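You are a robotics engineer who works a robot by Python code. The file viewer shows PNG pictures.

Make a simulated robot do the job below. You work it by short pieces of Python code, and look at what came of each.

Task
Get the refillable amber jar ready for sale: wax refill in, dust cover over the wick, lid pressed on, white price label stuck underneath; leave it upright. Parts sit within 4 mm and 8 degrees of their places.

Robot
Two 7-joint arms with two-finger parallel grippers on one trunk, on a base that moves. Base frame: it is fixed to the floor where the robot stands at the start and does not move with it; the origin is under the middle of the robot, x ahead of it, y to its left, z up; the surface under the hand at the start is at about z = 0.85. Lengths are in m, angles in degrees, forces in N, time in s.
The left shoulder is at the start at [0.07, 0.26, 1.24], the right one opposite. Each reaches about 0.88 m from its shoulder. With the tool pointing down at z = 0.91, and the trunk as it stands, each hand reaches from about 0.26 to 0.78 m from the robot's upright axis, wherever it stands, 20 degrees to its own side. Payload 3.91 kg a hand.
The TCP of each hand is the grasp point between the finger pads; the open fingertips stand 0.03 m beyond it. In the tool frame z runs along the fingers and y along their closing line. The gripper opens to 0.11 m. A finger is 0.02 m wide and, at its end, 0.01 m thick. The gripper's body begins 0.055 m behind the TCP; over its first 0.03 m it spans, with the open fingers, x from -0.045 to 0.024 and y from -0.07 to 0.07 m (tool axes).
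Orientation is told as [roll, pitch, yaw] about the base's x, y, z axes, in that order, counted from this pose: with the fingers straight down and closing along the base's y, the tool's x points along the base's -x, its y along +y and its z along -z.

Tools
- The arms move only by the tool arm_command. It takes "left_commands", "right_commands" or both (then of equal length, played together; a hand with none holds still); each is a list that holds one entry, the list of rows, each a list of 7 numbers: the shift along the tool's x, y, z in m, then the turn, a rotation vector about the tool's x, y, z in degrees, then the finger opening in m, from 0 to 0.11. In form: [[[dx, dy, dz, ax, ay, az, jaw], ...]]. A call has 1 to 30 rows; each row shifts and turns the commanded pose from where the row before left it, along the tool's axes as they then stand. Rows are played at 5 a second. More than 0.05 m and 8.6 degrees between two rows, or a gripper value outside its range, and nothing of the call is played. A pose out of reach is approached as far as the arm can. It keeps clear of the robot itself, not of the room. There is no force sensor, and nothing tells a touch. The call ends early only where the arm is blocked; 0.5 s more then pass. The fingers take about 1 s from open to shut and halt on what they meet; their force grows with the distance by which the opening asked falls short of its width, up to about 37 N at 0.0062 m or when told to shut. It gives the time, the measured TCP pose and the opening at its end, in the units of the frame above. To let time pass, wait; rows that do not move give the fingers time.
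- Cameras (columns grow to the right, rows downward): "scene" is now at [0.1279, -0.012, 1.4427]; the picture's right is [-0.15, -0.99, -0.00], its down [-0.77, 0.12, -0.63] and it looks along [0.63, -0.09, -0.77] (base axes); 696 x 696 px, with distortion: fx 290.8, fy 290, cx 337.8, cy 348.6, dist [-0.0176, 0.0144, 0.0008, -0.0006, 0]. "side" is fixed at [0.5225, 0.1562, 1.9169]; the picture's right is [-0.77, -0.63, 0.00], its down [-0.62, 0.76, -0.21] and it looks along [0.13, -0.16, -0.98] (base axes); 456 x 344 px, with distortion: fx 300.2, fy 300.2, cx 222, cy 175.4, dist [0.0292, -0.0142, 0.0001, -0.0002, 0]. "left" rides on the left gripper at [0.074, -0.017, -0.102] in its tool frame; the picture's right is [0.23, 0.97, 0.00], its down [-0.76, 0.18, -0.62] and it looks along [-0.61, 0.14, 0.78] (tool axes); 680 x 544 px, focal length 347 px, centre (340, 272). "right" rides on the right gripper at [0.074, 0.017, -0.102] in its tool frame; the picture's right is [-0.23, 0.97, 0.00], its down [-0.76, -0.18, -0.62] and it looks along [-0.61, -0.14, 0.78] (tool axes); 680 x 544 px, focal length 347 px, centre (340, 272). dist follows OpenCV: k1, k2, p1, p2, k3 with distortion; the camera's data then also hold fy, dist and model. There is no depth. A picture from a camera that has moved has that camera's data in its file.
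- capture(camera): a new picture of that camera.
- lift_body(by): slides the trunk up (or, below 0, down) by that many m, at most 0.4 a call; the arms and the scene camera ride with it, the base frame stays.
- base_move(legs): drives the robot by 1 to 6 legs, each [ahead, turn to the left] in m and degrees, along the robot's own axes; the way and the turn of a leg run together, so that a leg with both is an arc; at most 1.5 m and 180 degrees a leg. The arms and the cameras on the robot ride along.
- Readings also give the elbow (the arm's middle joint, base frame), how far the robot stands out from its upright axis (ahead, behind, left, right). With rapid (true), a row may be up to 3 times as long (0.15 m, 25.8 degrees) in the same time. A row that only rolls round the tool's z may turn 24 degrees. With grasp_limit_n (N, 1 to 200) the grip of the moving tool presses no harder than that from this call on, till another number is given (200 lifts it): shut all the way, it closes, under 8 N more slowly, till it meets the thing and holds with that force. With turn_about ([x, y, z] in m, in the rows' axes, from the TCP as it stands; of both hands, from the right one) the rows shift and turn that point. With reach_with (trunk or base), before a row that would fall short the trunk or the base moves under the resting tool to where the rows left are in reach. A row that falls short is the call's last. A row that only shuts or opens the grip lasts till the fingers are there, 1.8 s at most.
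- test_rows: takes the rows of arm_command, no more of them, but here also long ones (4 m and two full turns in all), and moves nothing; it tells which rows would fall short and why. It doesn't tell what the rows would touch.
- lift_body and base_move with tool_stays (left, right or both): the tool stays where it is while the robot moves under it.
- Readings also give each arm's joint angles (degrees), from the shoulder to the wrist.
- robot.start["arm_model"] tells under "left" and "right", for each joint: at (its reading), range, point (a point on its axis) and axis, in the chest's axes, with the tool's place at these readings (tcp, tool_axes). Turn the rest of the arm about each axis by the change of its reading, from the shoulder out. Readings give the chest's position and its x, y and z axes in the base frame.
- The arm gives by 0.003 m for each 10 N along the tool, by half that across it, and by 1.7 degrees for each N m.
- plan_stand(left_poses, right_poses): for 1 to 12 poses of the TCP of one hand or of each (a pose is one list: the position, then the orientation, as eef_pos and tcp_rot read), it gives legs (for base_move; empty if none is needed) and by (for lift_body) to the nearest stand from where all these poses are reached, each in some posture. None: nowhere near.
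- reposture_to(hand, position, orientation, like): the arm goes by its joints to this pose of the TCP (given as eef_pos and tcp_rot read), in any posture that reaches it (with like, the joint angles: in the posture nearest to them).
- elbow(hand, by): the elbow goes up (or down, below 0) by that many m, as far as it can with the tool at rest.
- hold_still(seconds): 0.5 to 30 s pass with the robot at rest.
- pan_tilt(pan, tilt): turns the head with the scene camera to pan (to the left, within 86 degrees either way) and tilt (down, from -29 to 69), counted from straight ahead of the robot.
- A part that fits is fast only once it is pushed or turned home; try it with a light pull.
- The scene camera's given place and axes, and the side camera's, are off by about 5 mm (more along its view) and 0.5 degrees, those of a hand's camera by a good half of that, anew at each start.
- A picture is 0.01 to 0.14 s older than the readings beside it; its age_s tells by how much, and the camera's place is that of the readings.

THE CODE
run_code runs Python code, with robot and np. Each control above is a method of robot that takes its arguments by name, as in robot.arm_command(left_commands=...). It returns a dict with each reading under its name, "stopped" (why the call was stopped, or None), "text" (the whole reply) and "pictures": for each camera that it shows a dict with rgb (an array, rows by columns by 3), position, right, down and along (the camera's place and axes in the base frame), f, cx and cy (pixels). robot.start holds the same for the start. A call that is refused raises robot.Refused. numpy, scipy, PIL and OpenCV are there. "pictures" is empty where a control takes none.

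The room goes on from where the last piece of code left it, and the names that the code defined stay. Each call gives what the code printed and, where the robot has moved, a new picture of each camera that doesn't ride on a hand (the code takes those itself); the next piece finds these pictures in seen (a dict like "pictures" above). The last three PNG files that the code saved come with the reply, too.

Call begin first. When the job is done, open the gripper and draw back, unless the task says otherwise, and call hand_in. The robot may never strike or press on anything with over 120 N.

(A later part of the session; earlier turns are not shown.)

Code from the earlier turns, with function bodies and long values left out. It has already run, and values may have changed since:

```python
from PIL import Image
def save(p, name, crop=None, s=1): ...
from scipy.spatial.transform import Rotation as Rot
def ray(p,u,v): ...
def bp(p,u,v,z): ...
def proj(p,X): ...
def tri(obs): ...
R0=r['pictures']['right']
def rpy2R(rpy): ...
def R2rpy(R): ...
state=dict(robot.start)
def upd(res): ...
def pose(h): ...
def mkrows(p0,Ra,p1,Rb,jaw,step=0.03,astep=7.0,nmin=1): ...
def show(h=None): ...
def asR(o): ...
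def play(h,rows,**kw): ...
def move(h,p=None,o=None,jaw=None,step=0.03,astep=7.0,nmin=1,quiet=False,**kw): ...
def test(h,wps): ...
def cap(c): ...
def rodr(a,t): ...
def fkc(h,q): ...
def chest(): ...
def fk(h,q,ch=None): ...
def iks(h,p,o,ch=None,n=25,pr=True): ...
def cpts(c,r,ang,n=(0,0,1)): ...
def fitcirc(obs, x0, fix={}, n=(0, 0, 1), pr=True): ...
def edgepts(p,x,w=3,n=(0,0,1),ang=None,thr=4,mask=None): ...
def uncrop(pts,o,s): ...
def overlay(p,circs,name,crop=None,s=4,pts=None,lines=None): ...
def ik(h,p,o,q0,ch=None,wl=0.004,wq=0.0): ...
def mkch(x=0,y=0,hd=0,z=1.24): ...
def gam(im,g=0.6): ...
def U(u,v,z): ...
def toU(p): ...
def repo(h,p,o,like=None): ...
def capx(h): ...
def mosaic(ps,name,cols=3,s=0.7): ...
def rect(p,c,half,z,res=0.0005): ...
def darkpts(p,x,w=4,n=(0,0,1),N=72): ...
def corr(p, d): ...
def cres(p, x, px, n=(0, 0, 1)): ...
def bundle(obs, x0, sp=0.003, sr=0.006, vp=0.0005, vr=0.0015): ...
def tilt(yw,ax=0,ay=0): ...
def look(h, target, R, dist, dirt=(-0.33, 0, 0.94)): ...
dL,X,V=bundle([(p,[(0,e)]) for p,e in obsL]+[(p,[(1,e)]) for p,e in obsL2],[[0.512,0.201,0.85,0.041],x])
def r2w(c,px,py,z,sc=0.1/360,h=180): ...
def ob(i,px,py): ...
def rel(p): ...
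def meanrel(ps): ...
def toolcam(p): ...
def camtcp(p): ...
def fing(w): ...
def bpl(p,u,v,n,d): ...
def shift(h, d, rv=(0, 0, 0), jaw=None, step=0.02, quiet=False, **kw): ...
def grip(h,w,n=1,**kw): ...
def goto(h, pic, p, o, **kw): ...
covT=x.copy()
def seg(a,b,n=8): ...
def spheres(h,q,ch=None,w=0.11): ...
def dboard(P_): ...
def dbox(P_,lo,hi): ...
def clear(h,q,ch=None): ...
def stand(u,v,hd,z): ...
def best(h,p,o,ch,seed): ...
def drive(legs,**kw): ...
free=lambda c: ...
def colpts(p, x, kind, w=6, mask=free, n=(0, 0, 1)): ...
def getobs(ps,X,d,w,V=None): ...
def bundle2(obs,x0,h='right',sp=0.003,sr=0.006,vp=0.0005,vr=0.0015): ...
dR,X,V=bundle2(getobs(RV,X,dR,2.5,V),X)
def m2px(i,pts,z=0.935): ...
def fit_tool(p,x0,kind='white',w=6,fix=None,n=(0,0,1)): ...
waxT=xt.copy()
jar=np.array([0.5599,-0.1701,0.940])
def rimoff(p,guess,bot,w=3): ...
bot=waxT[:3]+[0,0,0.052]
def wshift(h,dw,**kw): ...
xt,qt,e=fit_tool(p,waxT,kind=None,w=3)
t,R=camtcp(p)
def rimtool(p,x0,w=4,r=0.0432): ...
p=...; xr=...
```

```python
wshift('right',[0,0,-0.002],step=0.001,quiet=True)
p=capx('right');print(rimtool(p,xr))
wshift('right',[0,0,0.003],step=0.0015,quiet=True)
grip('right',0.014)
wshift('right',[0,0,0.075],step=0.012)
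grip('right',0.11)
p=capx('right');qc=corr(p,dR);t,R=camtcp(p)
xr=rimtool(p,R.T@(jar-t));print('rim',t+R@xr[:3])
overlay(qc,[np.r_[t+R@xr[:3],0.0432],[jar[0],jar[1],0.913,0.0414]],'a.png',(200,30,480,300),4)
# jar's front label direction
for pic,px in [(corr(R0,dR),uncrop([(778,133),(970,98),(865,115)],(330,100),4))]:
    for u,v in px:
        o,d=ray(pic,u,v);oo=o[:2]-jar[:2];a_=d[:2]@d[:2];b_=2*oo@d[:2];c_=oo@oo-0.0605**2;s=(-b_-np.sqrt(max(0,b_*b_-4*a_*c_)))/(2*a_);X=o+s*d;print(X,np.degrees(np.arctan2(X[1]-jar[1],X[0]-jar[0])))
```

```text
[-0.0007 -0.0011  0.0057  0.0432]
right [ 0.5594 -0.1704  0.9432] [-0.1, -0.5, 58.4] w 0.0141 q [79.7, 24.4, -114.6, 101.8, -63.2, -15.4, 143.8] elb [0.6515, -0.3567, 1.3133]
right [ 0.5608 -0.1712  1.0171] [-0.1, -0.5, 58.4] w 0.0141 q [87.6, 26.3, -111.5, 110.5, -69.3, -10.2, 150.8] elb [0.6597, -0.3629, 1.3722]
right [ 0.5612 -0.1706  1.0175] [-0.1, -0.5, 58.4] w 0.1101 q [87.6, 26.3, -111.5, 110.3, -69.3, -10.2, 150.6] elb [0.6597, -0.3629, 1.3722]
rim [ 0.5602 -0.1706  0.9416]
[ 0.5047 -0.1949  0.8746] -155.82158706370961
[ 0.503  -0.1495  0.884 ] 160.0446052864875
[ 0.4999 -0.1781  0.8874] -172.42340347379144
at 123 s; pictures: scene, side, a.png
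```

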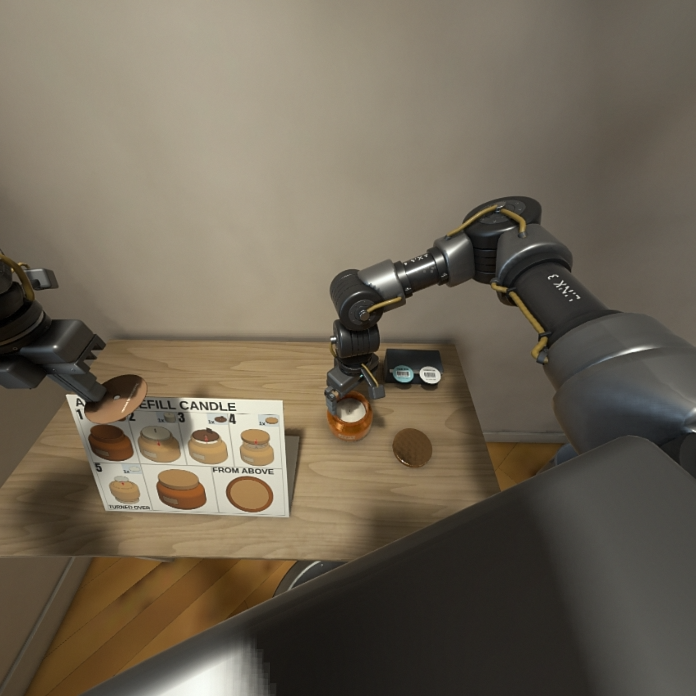

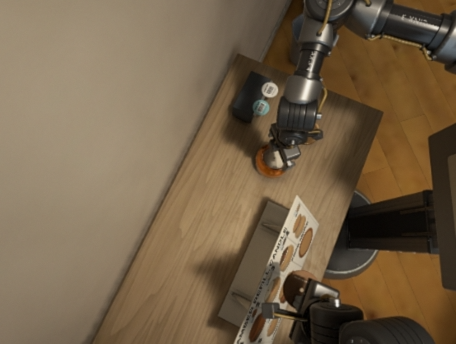

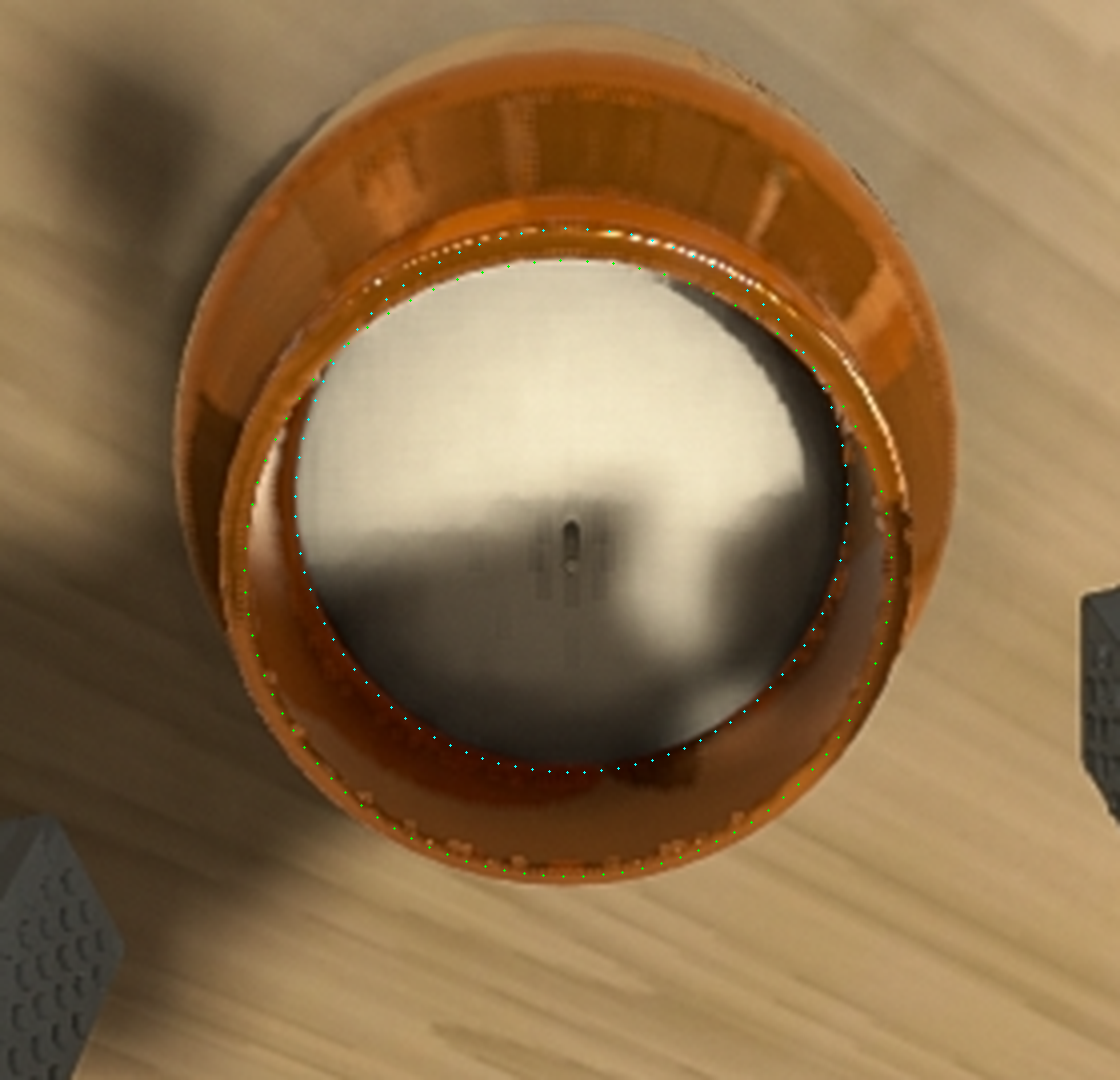

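```python
move('right',[0.62,-0.31,1.10],[0,0,70])
drive([[0,-25]])
upd(robot.pan_tilt(pan=0,tilt=50))
show()
Rg=rpy2R([0,0,92]);qq=state['left_joint angles']
for z in (1.27,1.1,1.0,0.95):
    pp=np.array([jar[0],jar[1],z])-Rg@[0,0.024,0];qq,e,m=ik('left',pp,Rg,qq);print(qq.round(),round(e,3),round(m),{k:float(v) for k,v in clear('left',qq).items()})
test('left',[([0.58,-0.17,1.25],Rg),([0.584,-0.17,0.95],Rg)])
```

```text
right [ 0.6203 -0.3086  1.0998] [0.0, -0.3, 69.5] w 0.1101 q [103.8, 50.5, -117.6, 124.9, -71.1, -2.5, 128.7] elb [0.6634, -0.5261, 1.4436]
stopped None base [ 0.0051 -0.2981  0.    ] -4.1 chest z 1.3942
left [0.4805 0.0162 1.2682] [0.2, 0.0, 171.6] w 0.0003 q [127.5, 31.3, -115.5, 121.4, -69.2, 24.6, -22.3] elb [0.3378, 0.2066, 1.591]
right [ 0.5626 -0.5313  1.1012] [-0.1, -0.3, 44.8] w 0.1101 q [103.9, 50.6, -117.5, 125.0, -71.2, -2.5, 128.7] elb [0.5101, -0.7465, 1.4431]
[ 126.   -2. -120.   91.  -58.   35.  -96.] 0.0 21 {'board': 0.238, 'wall': 0.186, 'table': 0.469}
[ 104.   -2. -120.   89.  -60.   14.  -98.] 0.0 21 {'board': 0.117, 'wall': 0.186, 'table': 0.299}
[  90.   -3. -120.   80.  -61.    5. -105.] 0.0 20 {'board': 0.105, 'wall': 0.185, 'table': 0.199}
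[  82.   -3. -118.   73.  -61.    0. -111.] 0.0 20 {'board': 0.119, 'wall': 0.185, 'table': 0.149}
every row is in reach
at 129 s; pictures: scene, side
```

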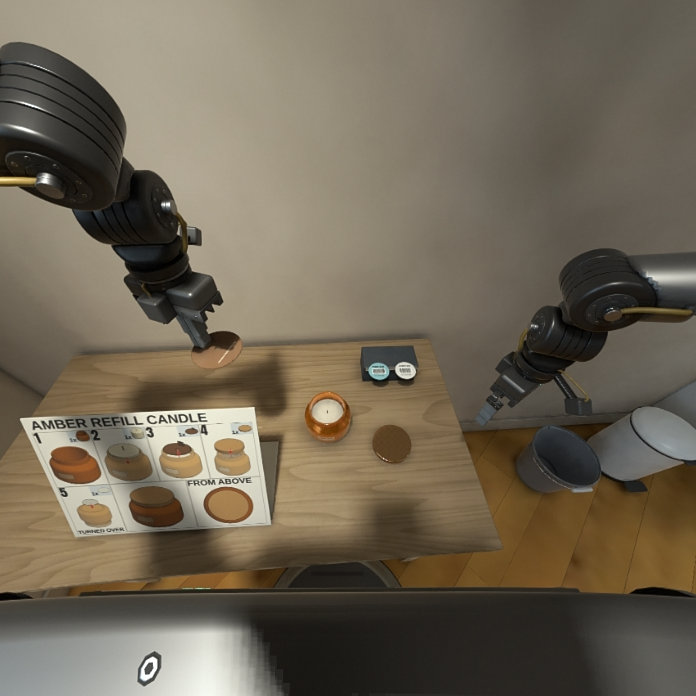

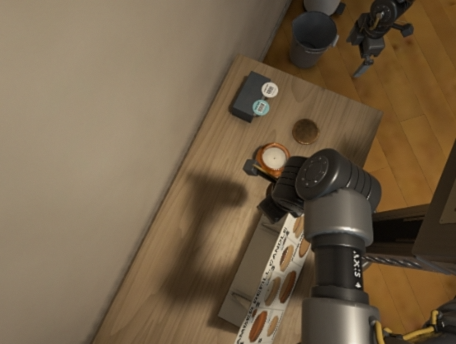

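```python
move('left',[0.584,-0.17,1.25],Rg,astep=8)
move('left',[0.584,-0.17,1.05],Rg)
move('left',np.array([jar[0],jar[1],0.96])-Rg@covT[:3],Rg,step=0.015)
p=capx('left');t,R=camtcp(p);qt=toolcam(p)
print(t+R@covT[:3],R2rpy(R))
overlay(corr(p,dL),[np.r_[jar,0.043],np.r_[t+R@covT[:3],0.04]],'a.png',(220,30,540,330),3.5)
```

```text
left [ 0.5853 -0.1722  1.25  ] [-0.1, 0.0, 91.8] w 0.0003 q [123.0, -1.5, -118.8, 91.1, -59.7, 32.3, -96.5] elb [0.4271, 0.0059, 1.5881]
left [ 0.5848 -0.17    1.0473] [-0.1, 0.0, 91.9] w 0.0003 q [100.7, -4.9, -127.7, 86.4, -52.0, 12.8, -97.3] elb [0.4753, -0.0048, 1.4451]
left [ 0.5814 -0.1678  0.9991] [0.0, -0.1, 92.5] w 0.0003 q [93.7, -5.1, -127.9, 81.9, -52.5, 8.7, -100.1] elb [0.4755, -0.0052, 1.3974]
[ 0.5584 -0.1707  0.9604] [ 0.0848 -0.014  92.406 ]
at 135 s; pictures: scene, side, a.png
```

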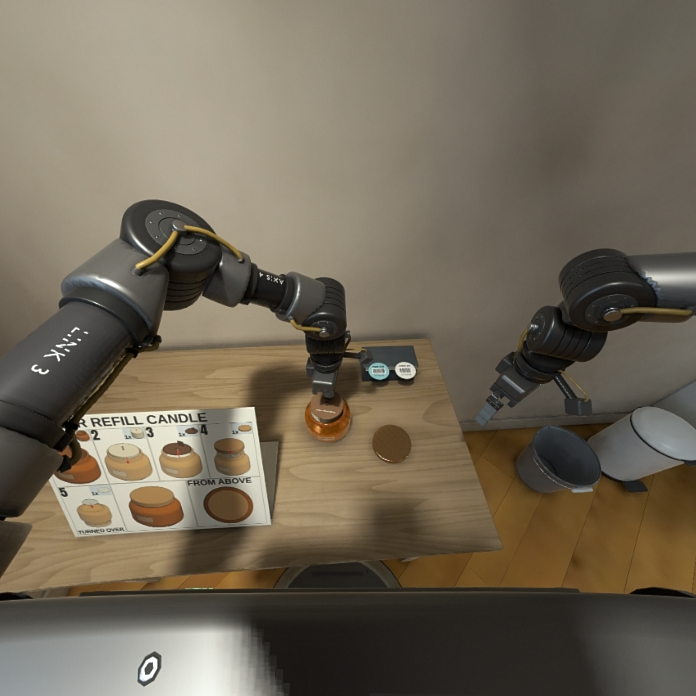

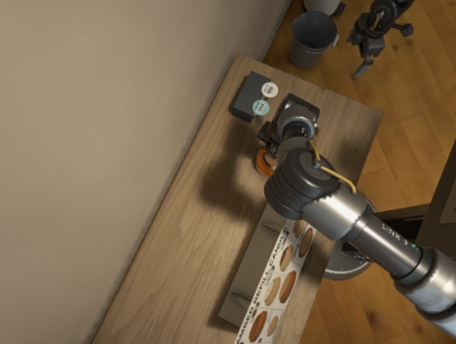

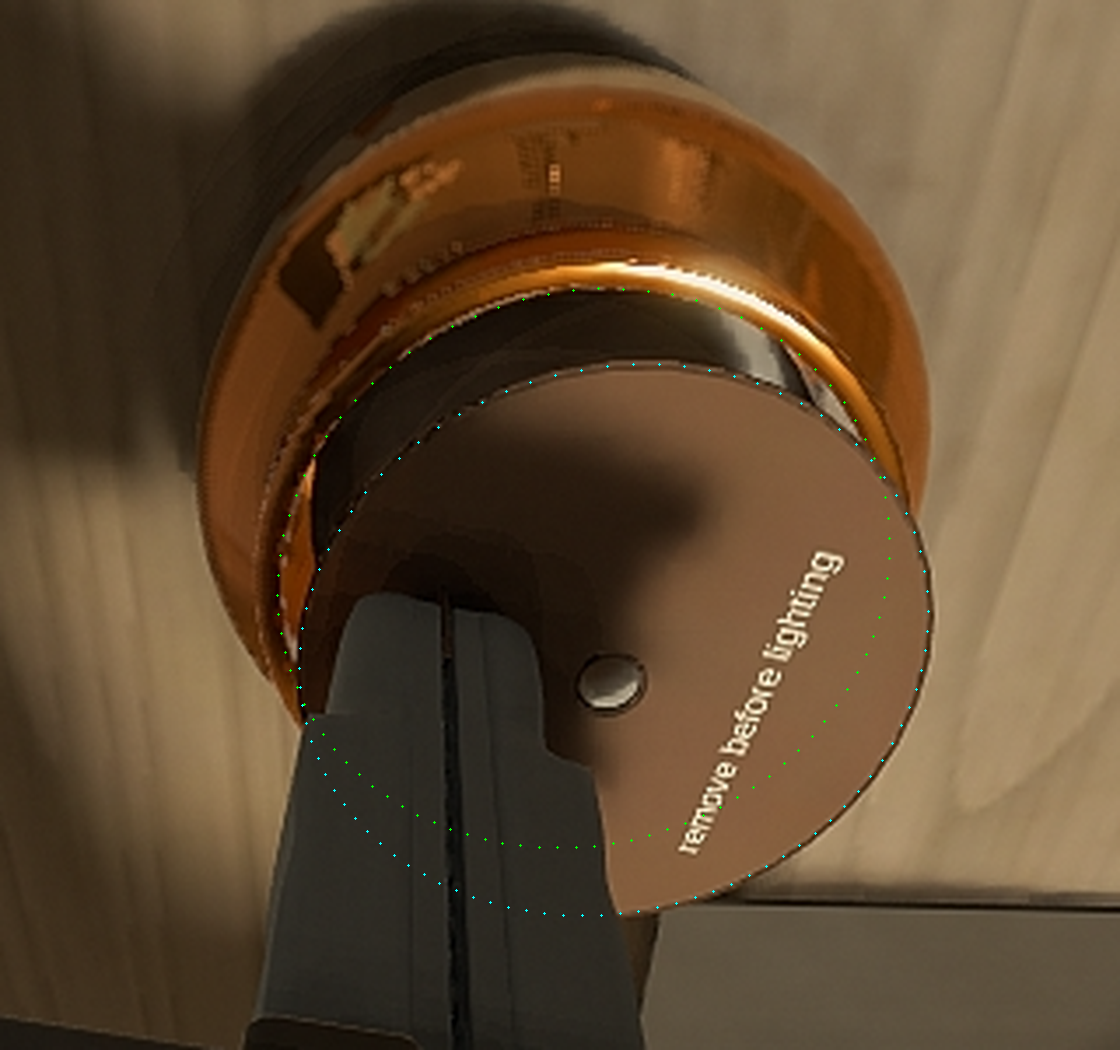

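```python
wshift('left',[0.0013,0.0005,-0.017],step=0.003)
def covchk(name='a.png'):
    p=capx('left');t,R=camtcp(p);qt=toolcam(p)
    g=np.r_[R.T@(jar-t),0.0432];ang=np.radians(np.arange(-100,110,4))
    e=edgepts(qt,g,3,ang=ang,thr=8)
    cc=proj(qt,cpts(covT[:3],0.04,np.linspace(0,6.283,300)))
    e=np.array([c for c in e if np.linalg.norm(cc-c,axis=1).min()>2.0])
    x=fitcirc([(qt,e)],g,{2:g[2],3:0.0432})
    print('cover world',t+R@covT[:3],'rim-cover (tool)',x[:3]-covT[:3],R2rpy(R))
    qt['rgb']=np.array(gam(Image.fromarray(qt['rgb']),0.7))
    overlay(qt,[x,covT],name,(240,80,540,350),4,pts=e);return x
xr=covchk()
```

```text
left [ 0.5846 -0.1694  0.9825] [0.0, -0.1, 92.5] w 0.0003 q [92.0, -5.6, -128.8, 79.9, -51.7, 8.2, -101.1] elb [0.4837, -0.0083, 1.3894]
fit [-0.0009  0.0242  0.0432  0.0432] rms 1.12 n 34
cover world [ 0.5601 -0.1709  0.946 ] rim-cover (tool) [-0.0009  0.0003  0.006 ] [-0.036  -0.0321 92.5408]
at 136 s; pictures: scene, side, a.png
```

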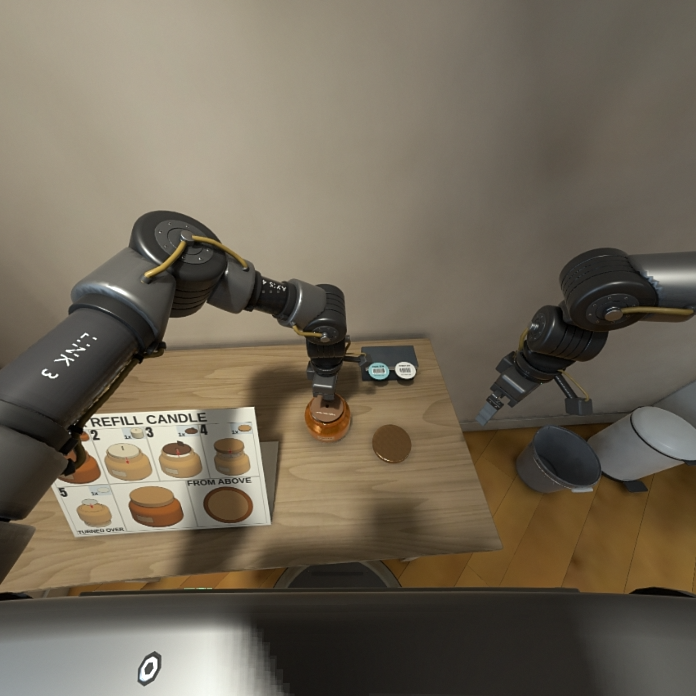

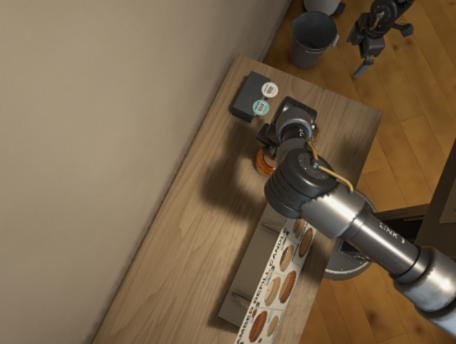

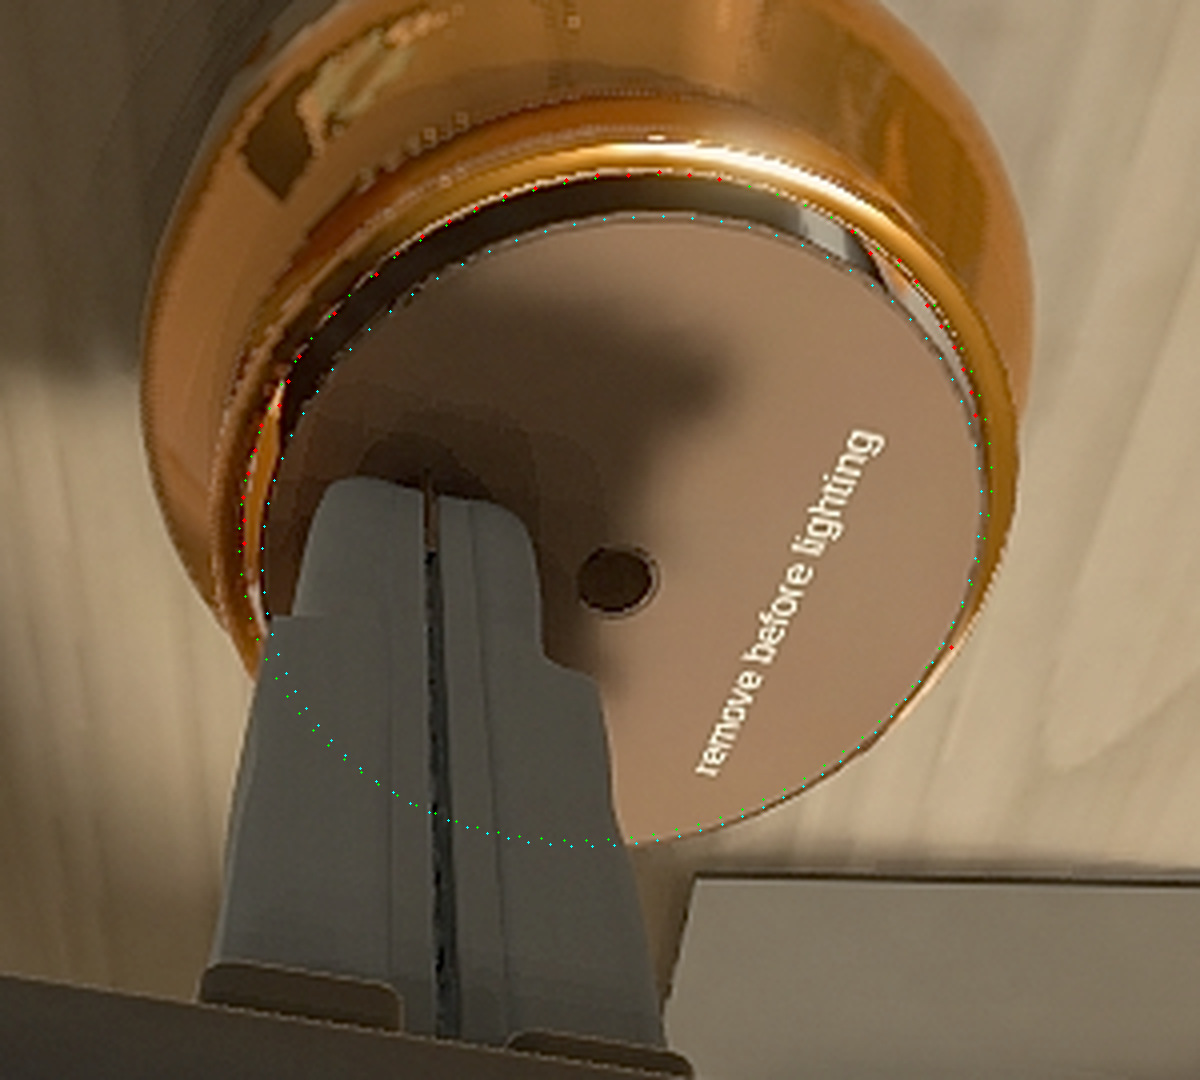

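```python
shift('left',[-0.0006,0.0002,0.016],step=0.003)
xr=covchk('b.png')
shift('left',[0,0,0.008],step=0.002)
xr=covchk()
```

```text
left [ 0.5834 -0.1678  0.9673] [-0.1, -0.1, 92.5] w 0.0003 q [90.1, -6.0, -129.7, 78.2, -50.9, 7.6, -102.0] elb [0.4822, -0.0103, 1.3765]
fit [0.0015 0.0247 0.0277 0.0432] rms 1.9 n 31
cover world [ 0.5608 -0.1693  0.9305] rim-cover (tool) [ 0.0014  0.0008 -0.0095] [-0.1008 -0.0048 92.4341]
left [ 0.5837 -0.1676  0.9585] [0.0, -0.1, 92.5] w 0.0003 q [87.3, -5.1, -126.7, 76.1, -53.9, 5.5, -105.0] elb [0.4805, -0.0044, 1.3604]
fit [0.0027 0.0249 0.0177 0.0432] rms 1.48 n 32
cover world [ 0.5604 -0.1678  0.9204] rim-cover (tool) [ 0.0026  0.001  -0.0196] [-0.0663 -0.0577 92.4196]
at 139 s; pictures: scene, side, b.png, a.png
```

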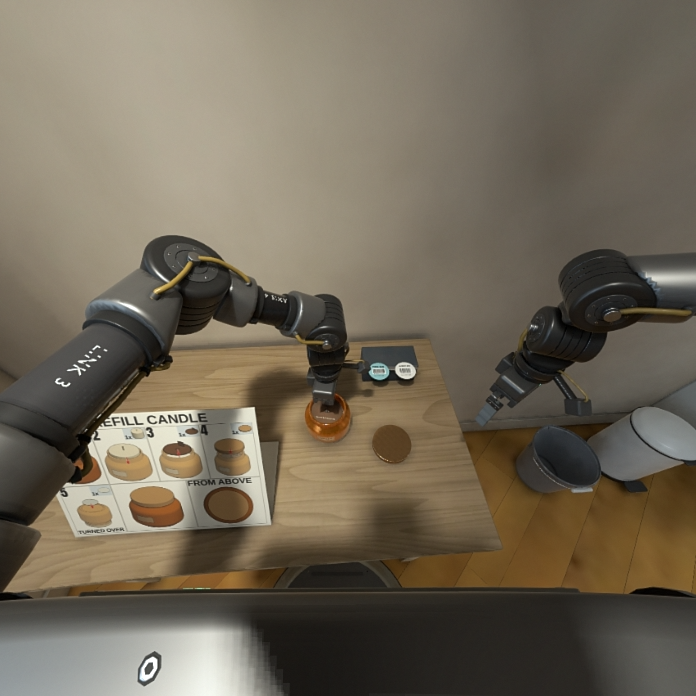

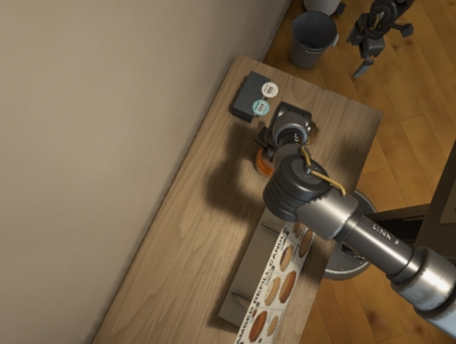

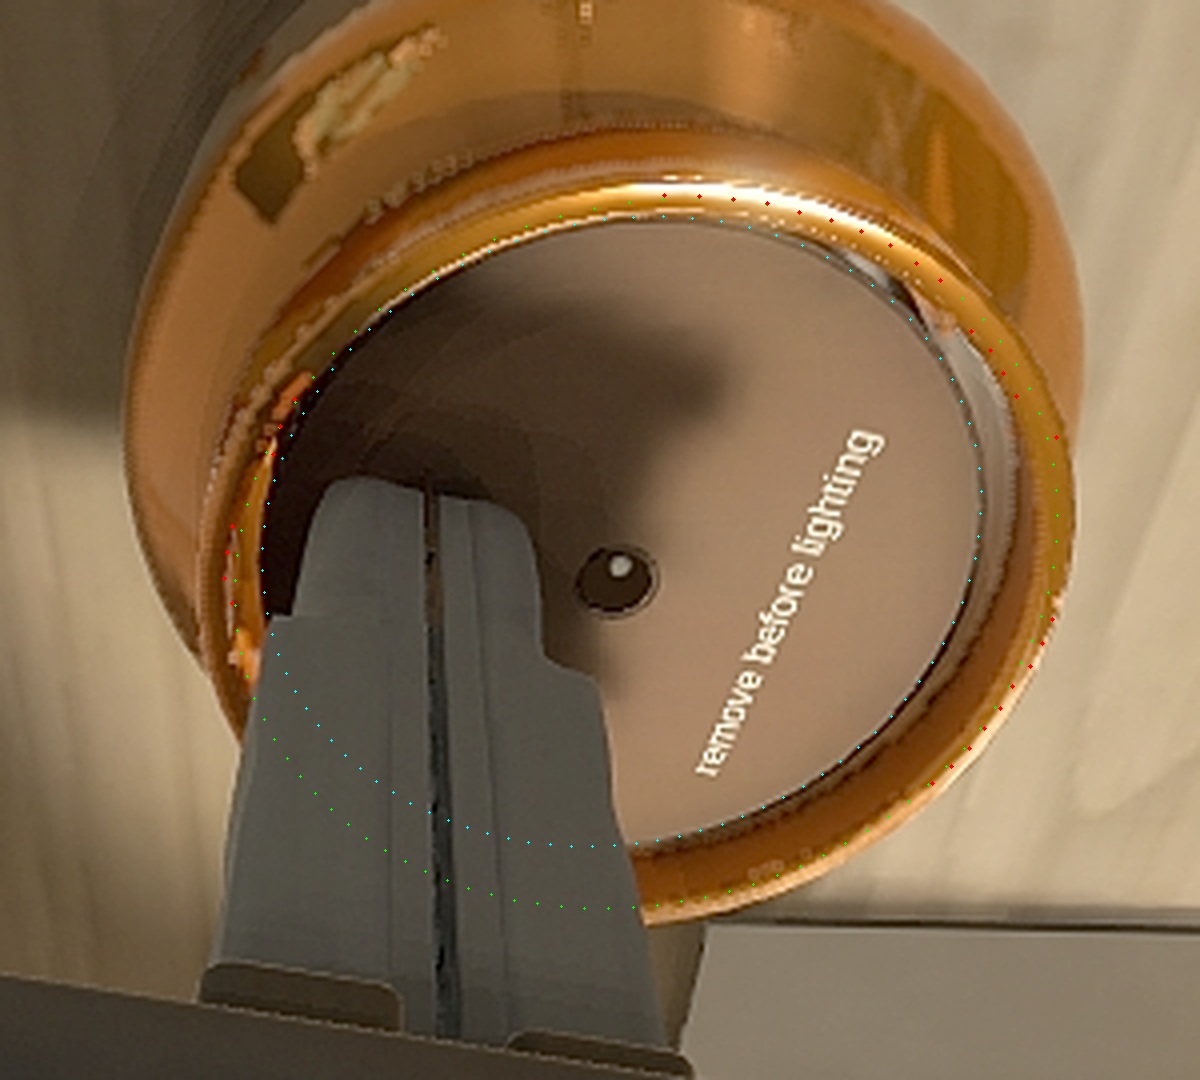

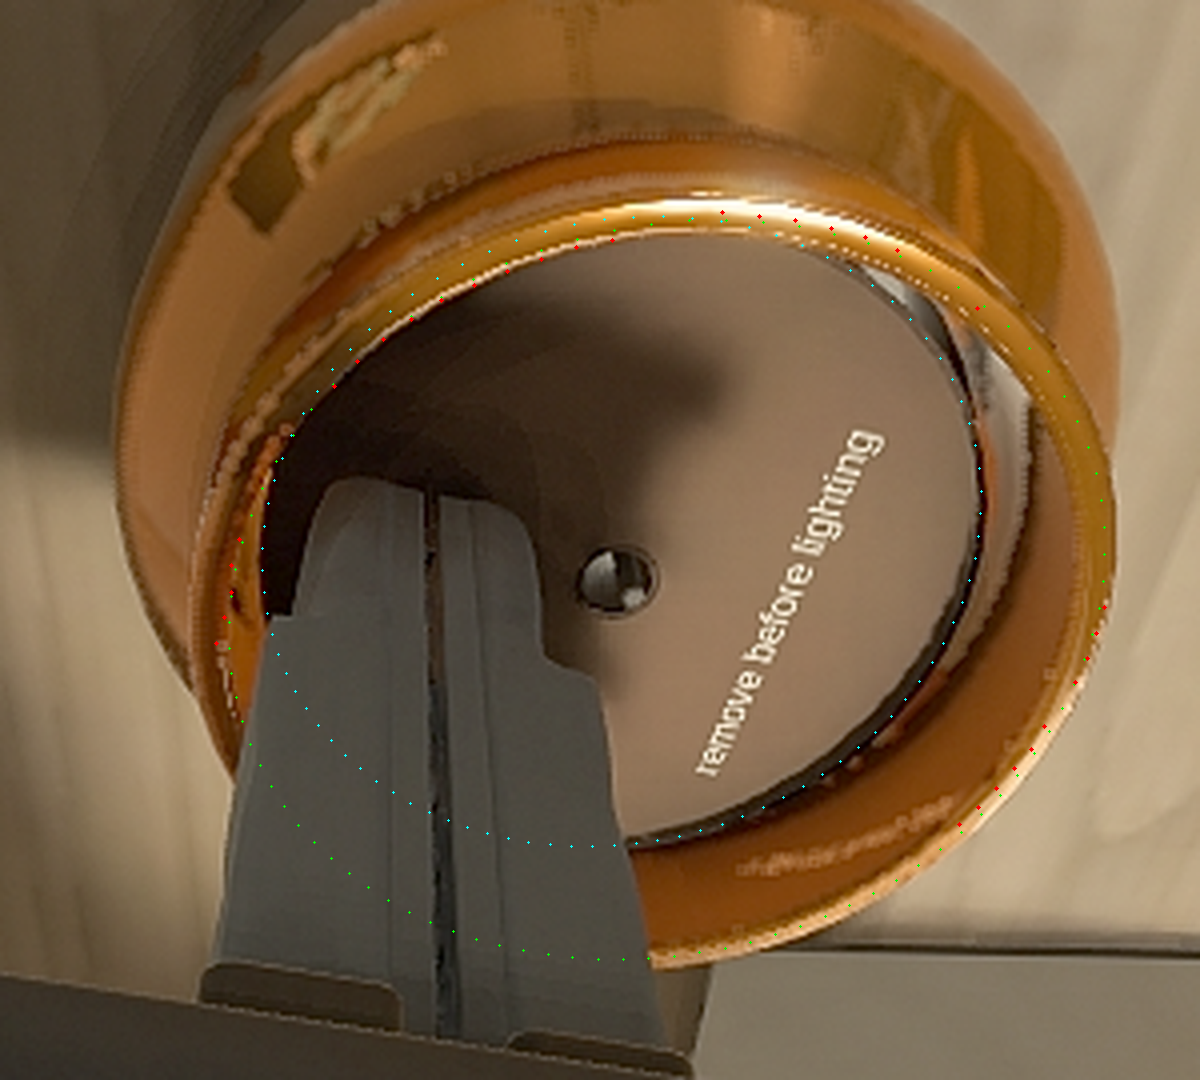

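```python
shift('left',[0.0007,0.0003,0.007],step=0.002)
xr=covchk('b.png')
grip('left',0.007)
shift('left',[0,0,-0.045],step=0.006)
move('left',[0.565,-0.165,1.02],None,jaw=0.08)
p=capx('left');qc=corr(p,dL)
e=darkpts(qc,np.r_[jar[:2],0.914,0.04],3)
qc['rgb']=np.array(gam(Image.fromarray(qc['rgb']),0.7))
overlay(qc,[np.r_[jar,0.043],np.r_[jar[:2],0.914,0.04]],'a.png',(220,30,500,300),4)
```

```text
left [ 0.5835 -0.1677  0.9524] [0.0, -0.1, 92.5] w 0.0003 q [86.6, -5.5, -127.1, 75.3, -53.5, 5.3, -105.2] elb [0.4792, -0.0046, 1.3549]
fit [0.0019 0.0245 0.0123 0.0432] rms 1.77 n 34
cover world [ 0.5599 -0.1685  0.9151] rim-cover (tool) [ 0.0018  0.0006 -0.0249] [ 0.0308  0.0024 92.4903]
left [ 0.5837 -0.1679  0.9522] [0.0, -0.1, 92.5] w 0.0081 q [86.5, -5.5, -127.1, 75.2, -53.5, 5.4, -105.2] elb [0.4792, -0.0046, 1.3549]
left [ 0.5833 -0.1695  0.9971] [0.0, 0.0, 92.5] w 0.0081 q [91.5, -3.9, -124.1, 80.8, -56.3, 6.6, -102.6] elb [0.4795, 0.0039, 1.389]
left [ 0.5642 -0.1641  1.0193] [0.1, 0.0, 92.3] w 0.0801 q [94.2, -1.4, -122.1, 88.5, -57.9, 5.2, -99.0] elb [0.4775, 0.0184, 1.4049]
at 144 s; pictures: scene, side, b.png, a.png
```

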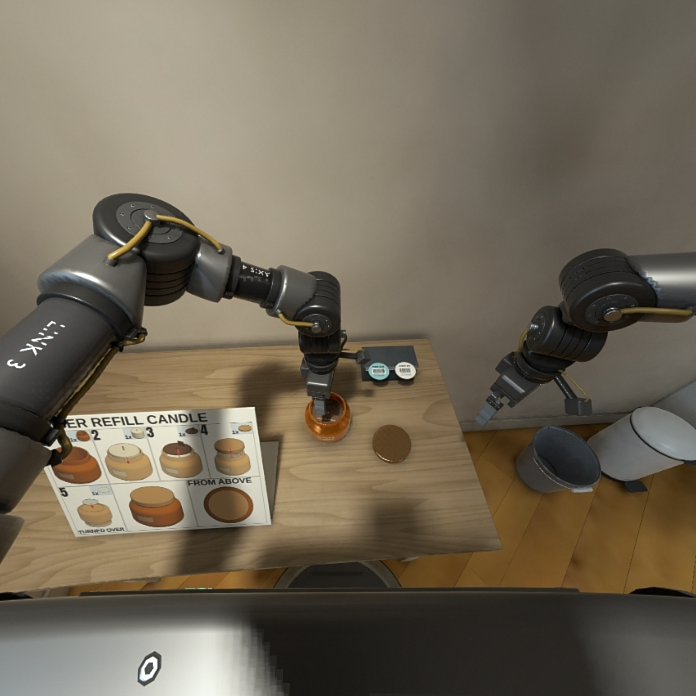

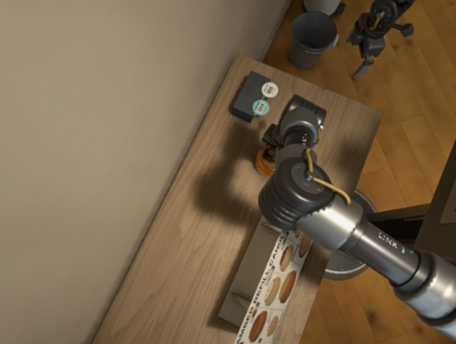

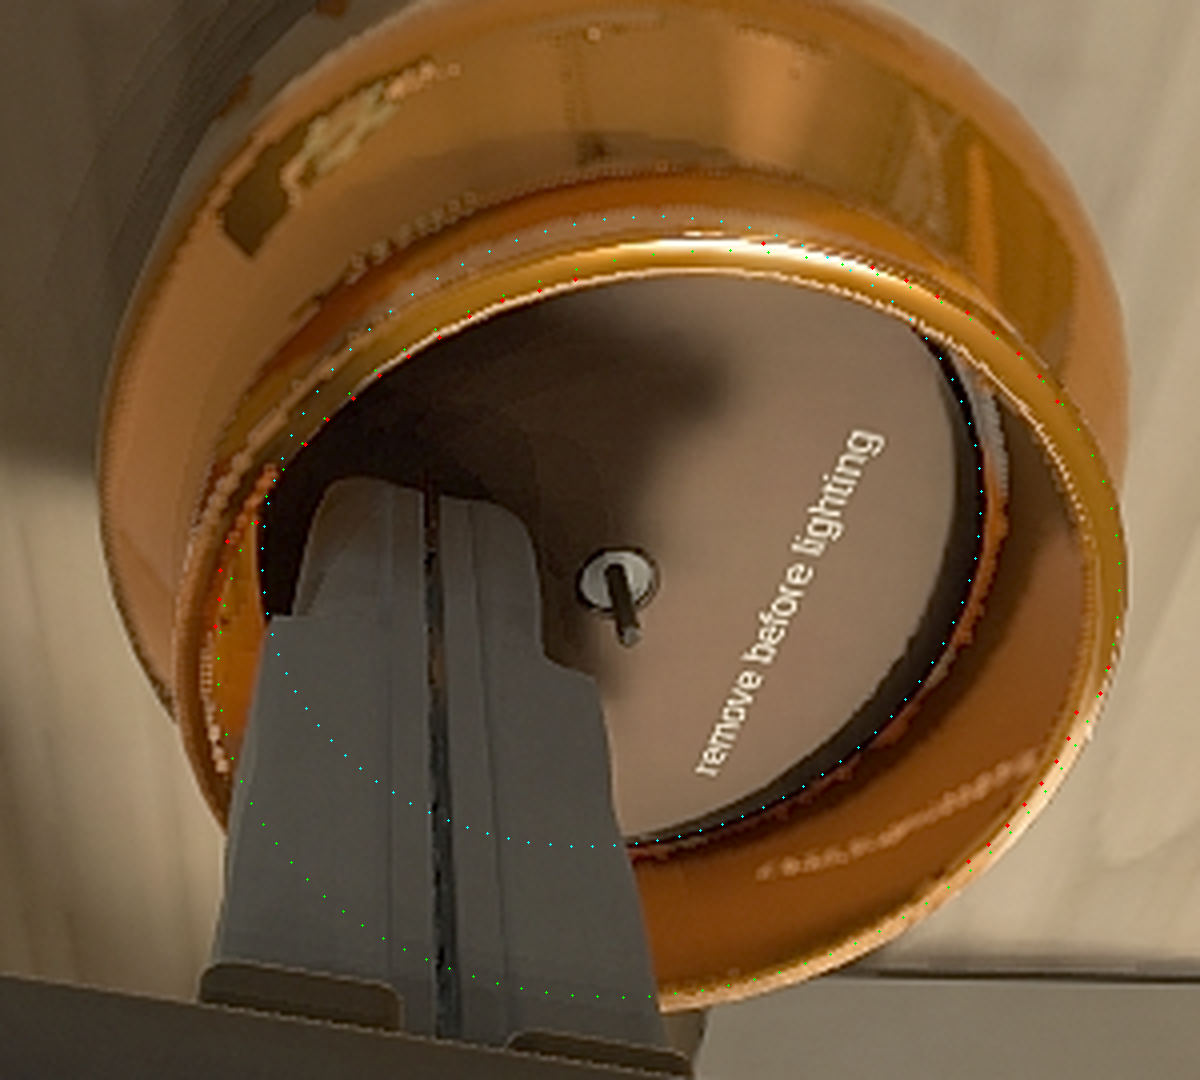

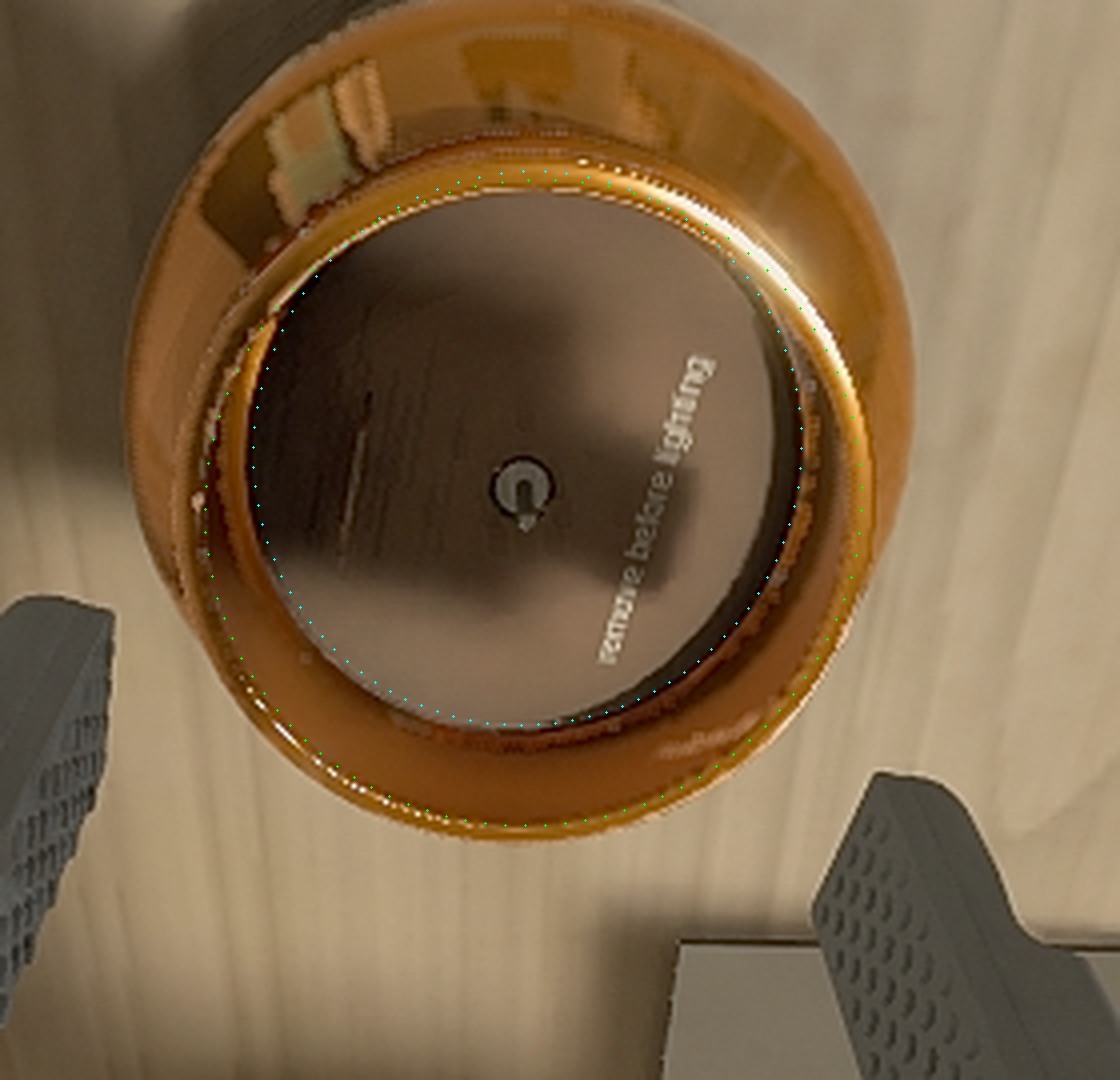

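```python
move('left',[0.56,-0.15,1.22],None,jaw=0.11)
move('left',[0.47,0.02,1.27],[0,0,110])
def side(a,roll=0,pitch=0):
    # tool z horizontal at angle a from the table normal, tool x up at roll 0
    zt=U(np.cos(np.radians(a)),np.sin(np.radians(a)),0);xt=np.array([0,0,1.]);yt=np.cross(zt,xt)
    return np.stack([xt,yt,zt],1)@Rot.from_rotvec([0,pitch,0],degrees=True).as_matrix()@Rot.from_rotvec([0,0,roll],degrees=True).as_matrix()
def allik(h,p,R,ch,n=14,mmin=3):
    for q,m in iks(h,p,R,ch,n=n,pr=False):
        if m>=mmin: print('    ',q.round(),round(m),'elbU',toU(fk(h,q,ch)[2][3]).round(2),{k:float(v) for k,v in clear(h,q,ch).items()})
c,Cc=chest()
for h,angs in (('left',(-45,-25,-5)),('right',(10,35,60))):
  for z in (1.39,1.25):
    for a_ in angs:
        R=side(a_);pp=np.array([jar[0],jar[1],0.936])-R[:,2]*0.015
        print(h,z,a_);allik(h,pp,R,(np.array([c[0],c[1],z]),Cc))
```

```text
left [ 0.5612 -0.1477  1.2196] [0.1, 0.1, 92.3] w 0.1099 q [115.3, 5.1, -109.9, 98.5, -68.9, 22.5, -96.0] elb [0.4419, 0.0555, 1.5461]
left [0.4707 0.0182 1.2706] [-0.1, 0.0, 110.1] w 0.1099 q [127.3, 32.9, -113.3, 123.7, -71.1, 24.4, -82.7] elb [0.332, 0.2114, 1.5869]
left 1.39 -45
     [  27.   25.  -94.   86.   47.    1. -141.] 31 elbU [0.26 0.08 1.07] {'board': -0.05, 'wall': 0.295, 'table': 0.032}
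     [ -6. -12.   9.  85. -50.  -0. 163.] 9 elbU [ 0.08 -0.12  1.02] {'board': -0.052, 'wall': 0.295, 'table': 0.031}
left 1.39 -25
     [  17.   15.  -87.   83.   61.   -7. -153.] 19 elbU [0.21 0.02 1.03] {'board': -0.014, 'wall': 0.329, 'table': 0.023}
     [-14. -13.  -9.  89. -15.   9. 162.] 10 elbU [ 0.03 -0.13  1.03] {'board': -0.012, 'wall': 0.329, 'table': 0.034}
left 1.39 -5
     [   9.    1.  -75.   74.   72.   -4. -164.] 8 elbU [ 0.16 -0.08  1.02] {'board': 0.059, 'wall': 0.355, 'table': 0.025}
     [-13. -17. -23.  84.  18.  19. 164.] 6 elbU [ 0.03 -0.17  1.04] {'board': 0.065, 'wall': 0.355, 'table': 0.034}
left 1.25 -45
     [  40.   32. -101.  114.   50.  -19. -149.] 23 elbU [0.31 0.12 0.99] {'board': -0.054, 'wall': 0.295, 'table': 0.009}
     [  23.   32.  -75.  115.   30.  -16. -154.] 18 elbU [0.24 0.12 0.94] {'board': -0.053, 'wall': 0.295, 'table': 0.011}
left 1.25 -25
     [-15. -11. -20. 116.  -4. -16. 166.] 6 elbU [ 0.02 -0.12  0.89] {'board': -0.011, 'wall': 0.329, 'table': 0.001}
left 1.25 -5
     [ -7.  -8. -48. 109.  46.  -7. 159.] 13 elbU [ 0.07 -0.12  0.88] {'board': 0.065, 'wall': 0.355, 'table': 0.007}
right 1.39 10
     [  15.    4.  -85.   75.   67.   -8. -158.] 14 elbU [ 0.16 -0.57  1.02] {'board': 0.092, 'wall': 0.349, 'table': 0.021}
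     [-12. -15. -22.  84.   5.  14. 162.] 8 elbU [ 0.01 -0.45  1.03] {'board': 0.092, 'wall': 0.349, 'table': 0.034}
right 1.39 35
     [  27.   18.  -96.   82.   50.   -3. -142.] 30 elbU [ 0.21 -0.67  1.06] {'board': 0.132, 'wall': 0.313, 'table': 0.028}
     [ -8. -13.  -2.  84. -38.   2. 162.] 10 elbU [ 0.04 -0.48  1.02] {'board': 0.132, 'wall': 0.313, 'table': 0.034}
right 1.39 60
     [  37.   24.  -99.   78.   31.   18. -131.] 41 elbU [ 0.26 -0.71  1.1 ] {'board': 0.179, 'wall': 0.266, 'table': 0.034}
     [  7.  -7.   8.  69. -69.  -2. 163.] 9 elbU [ 0.14 -0.53  1.02] {'board': 0.179, 'wall': 0.266, 'table': 0.028}
right 1.25 10
     [ -9.  -9. -41. 109.  26. -11. 161.] 11 elbU [ 0.03 -0.49  0.88] {'board': 0.092, 'wall': 0.349, 'table': 0.007}
right 1.25 35
     [  30.   25.  -88.  112.   43.  -22. -157.] 15 elbU [ 0.23 -0.71  0.94] {'board': 0.132, 'wall': 0.313, 'table': 0.005}
right 1.25 60
     [  48.   33.  -98.  106.   25.   -1. -132.] 38 elbU [ 0.29 -0.76  1.02] {'board': 0.179, 'wall': 0.266, 'table': 0.03}
     [  35.   33.  -76.  106.    8.   -0. -138.] 34 elbU [ 0.24 -0.76  0.98] {'board': 0.179, 'wall': 0.266, 'table': 0.031}
     [  21.   27.  -51.  106.  -13.   -0. -146.] 26 elbU [ 0.19 -0.72  0.93] {'board': 0.179, 'wall': 0.266, 'table': 0.028}
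at 148 s; pictures: scene, side
```

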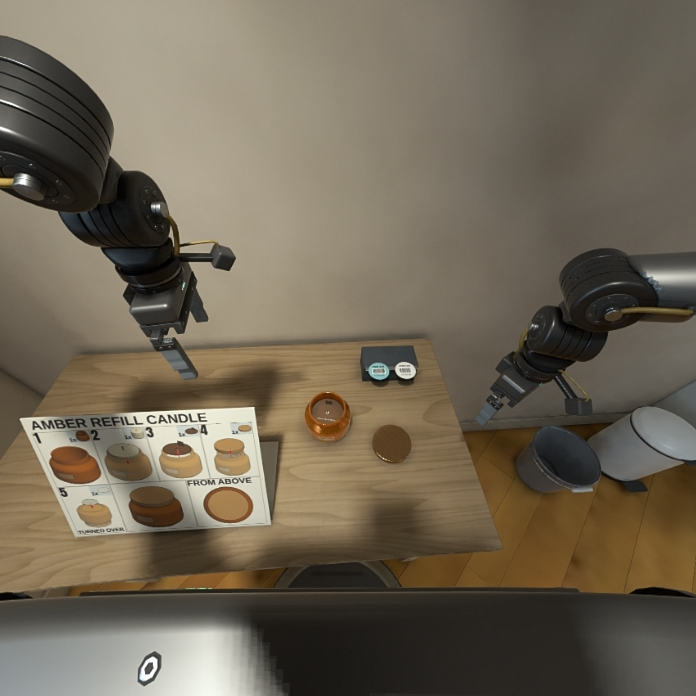

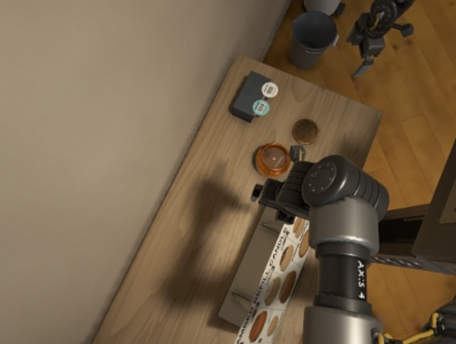

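```python
lid0=np.array([0.537,-0.345,0.862])
move('right',[0.545,-0.40,1.03],[0,0,70])
LDV=[]
for yw,ay,ds in [(70,-25,0.22),(120,0,0.22),(70,0,0.2)]:
    R=tilt(yw,0,ay);pp=look('right',lid0,R,ds,(-0.42,0,0.9));move('right',pp,R,astep=8);LDV.append(capx('right'))
mosaic([p['rgb'][20:320,180:500] for p in LDV],'a.png',3,1.5)
overlay(corr(LDV[0],dR),[np.r_[lid0,0.05],np.r_[lid0[:2],0.85,0.05]],'b.png',(220,60,460,280),5)
```

```text
right [ 0.5441 -0.3995  1.0301] [0.1, 0.0, 70.0] w 0.1101 q [92.3, 27.6, -116.3, 117.7, -66.3, -9.5, 118.9] elb [0.5747, -0.608, 1.3948]
right [ 0.5183 -0.4001  0.9402] [0.1, -24.7, 70.1] w 0.1101 q [71.2, 45.1, -115.7, 119.0, -31.6, -31.0, 85.4] elb [0.512, -0.7227, 1.2882]
right [ 0.5482 -0.3611  0.9603] [-0.1, 0.0, 119.9] w 0.1101 q [85.6, 19.8, -121.4, 106.1, -59.0, -12.8, 65.4] elb [0.5795, -0.5611, 1.3494]
right [ 0.5364 -0.3559  0.9417] [-0.1, -0.1, 70.0] w 0.1101 q [79.1, 20.0, -115.7, 104.3, -63.6, -17.0, 114.2] elb [0.5731, -0.5616, 1.3117]
at 156 s; pictures: scene, side, a.png, b.png
```

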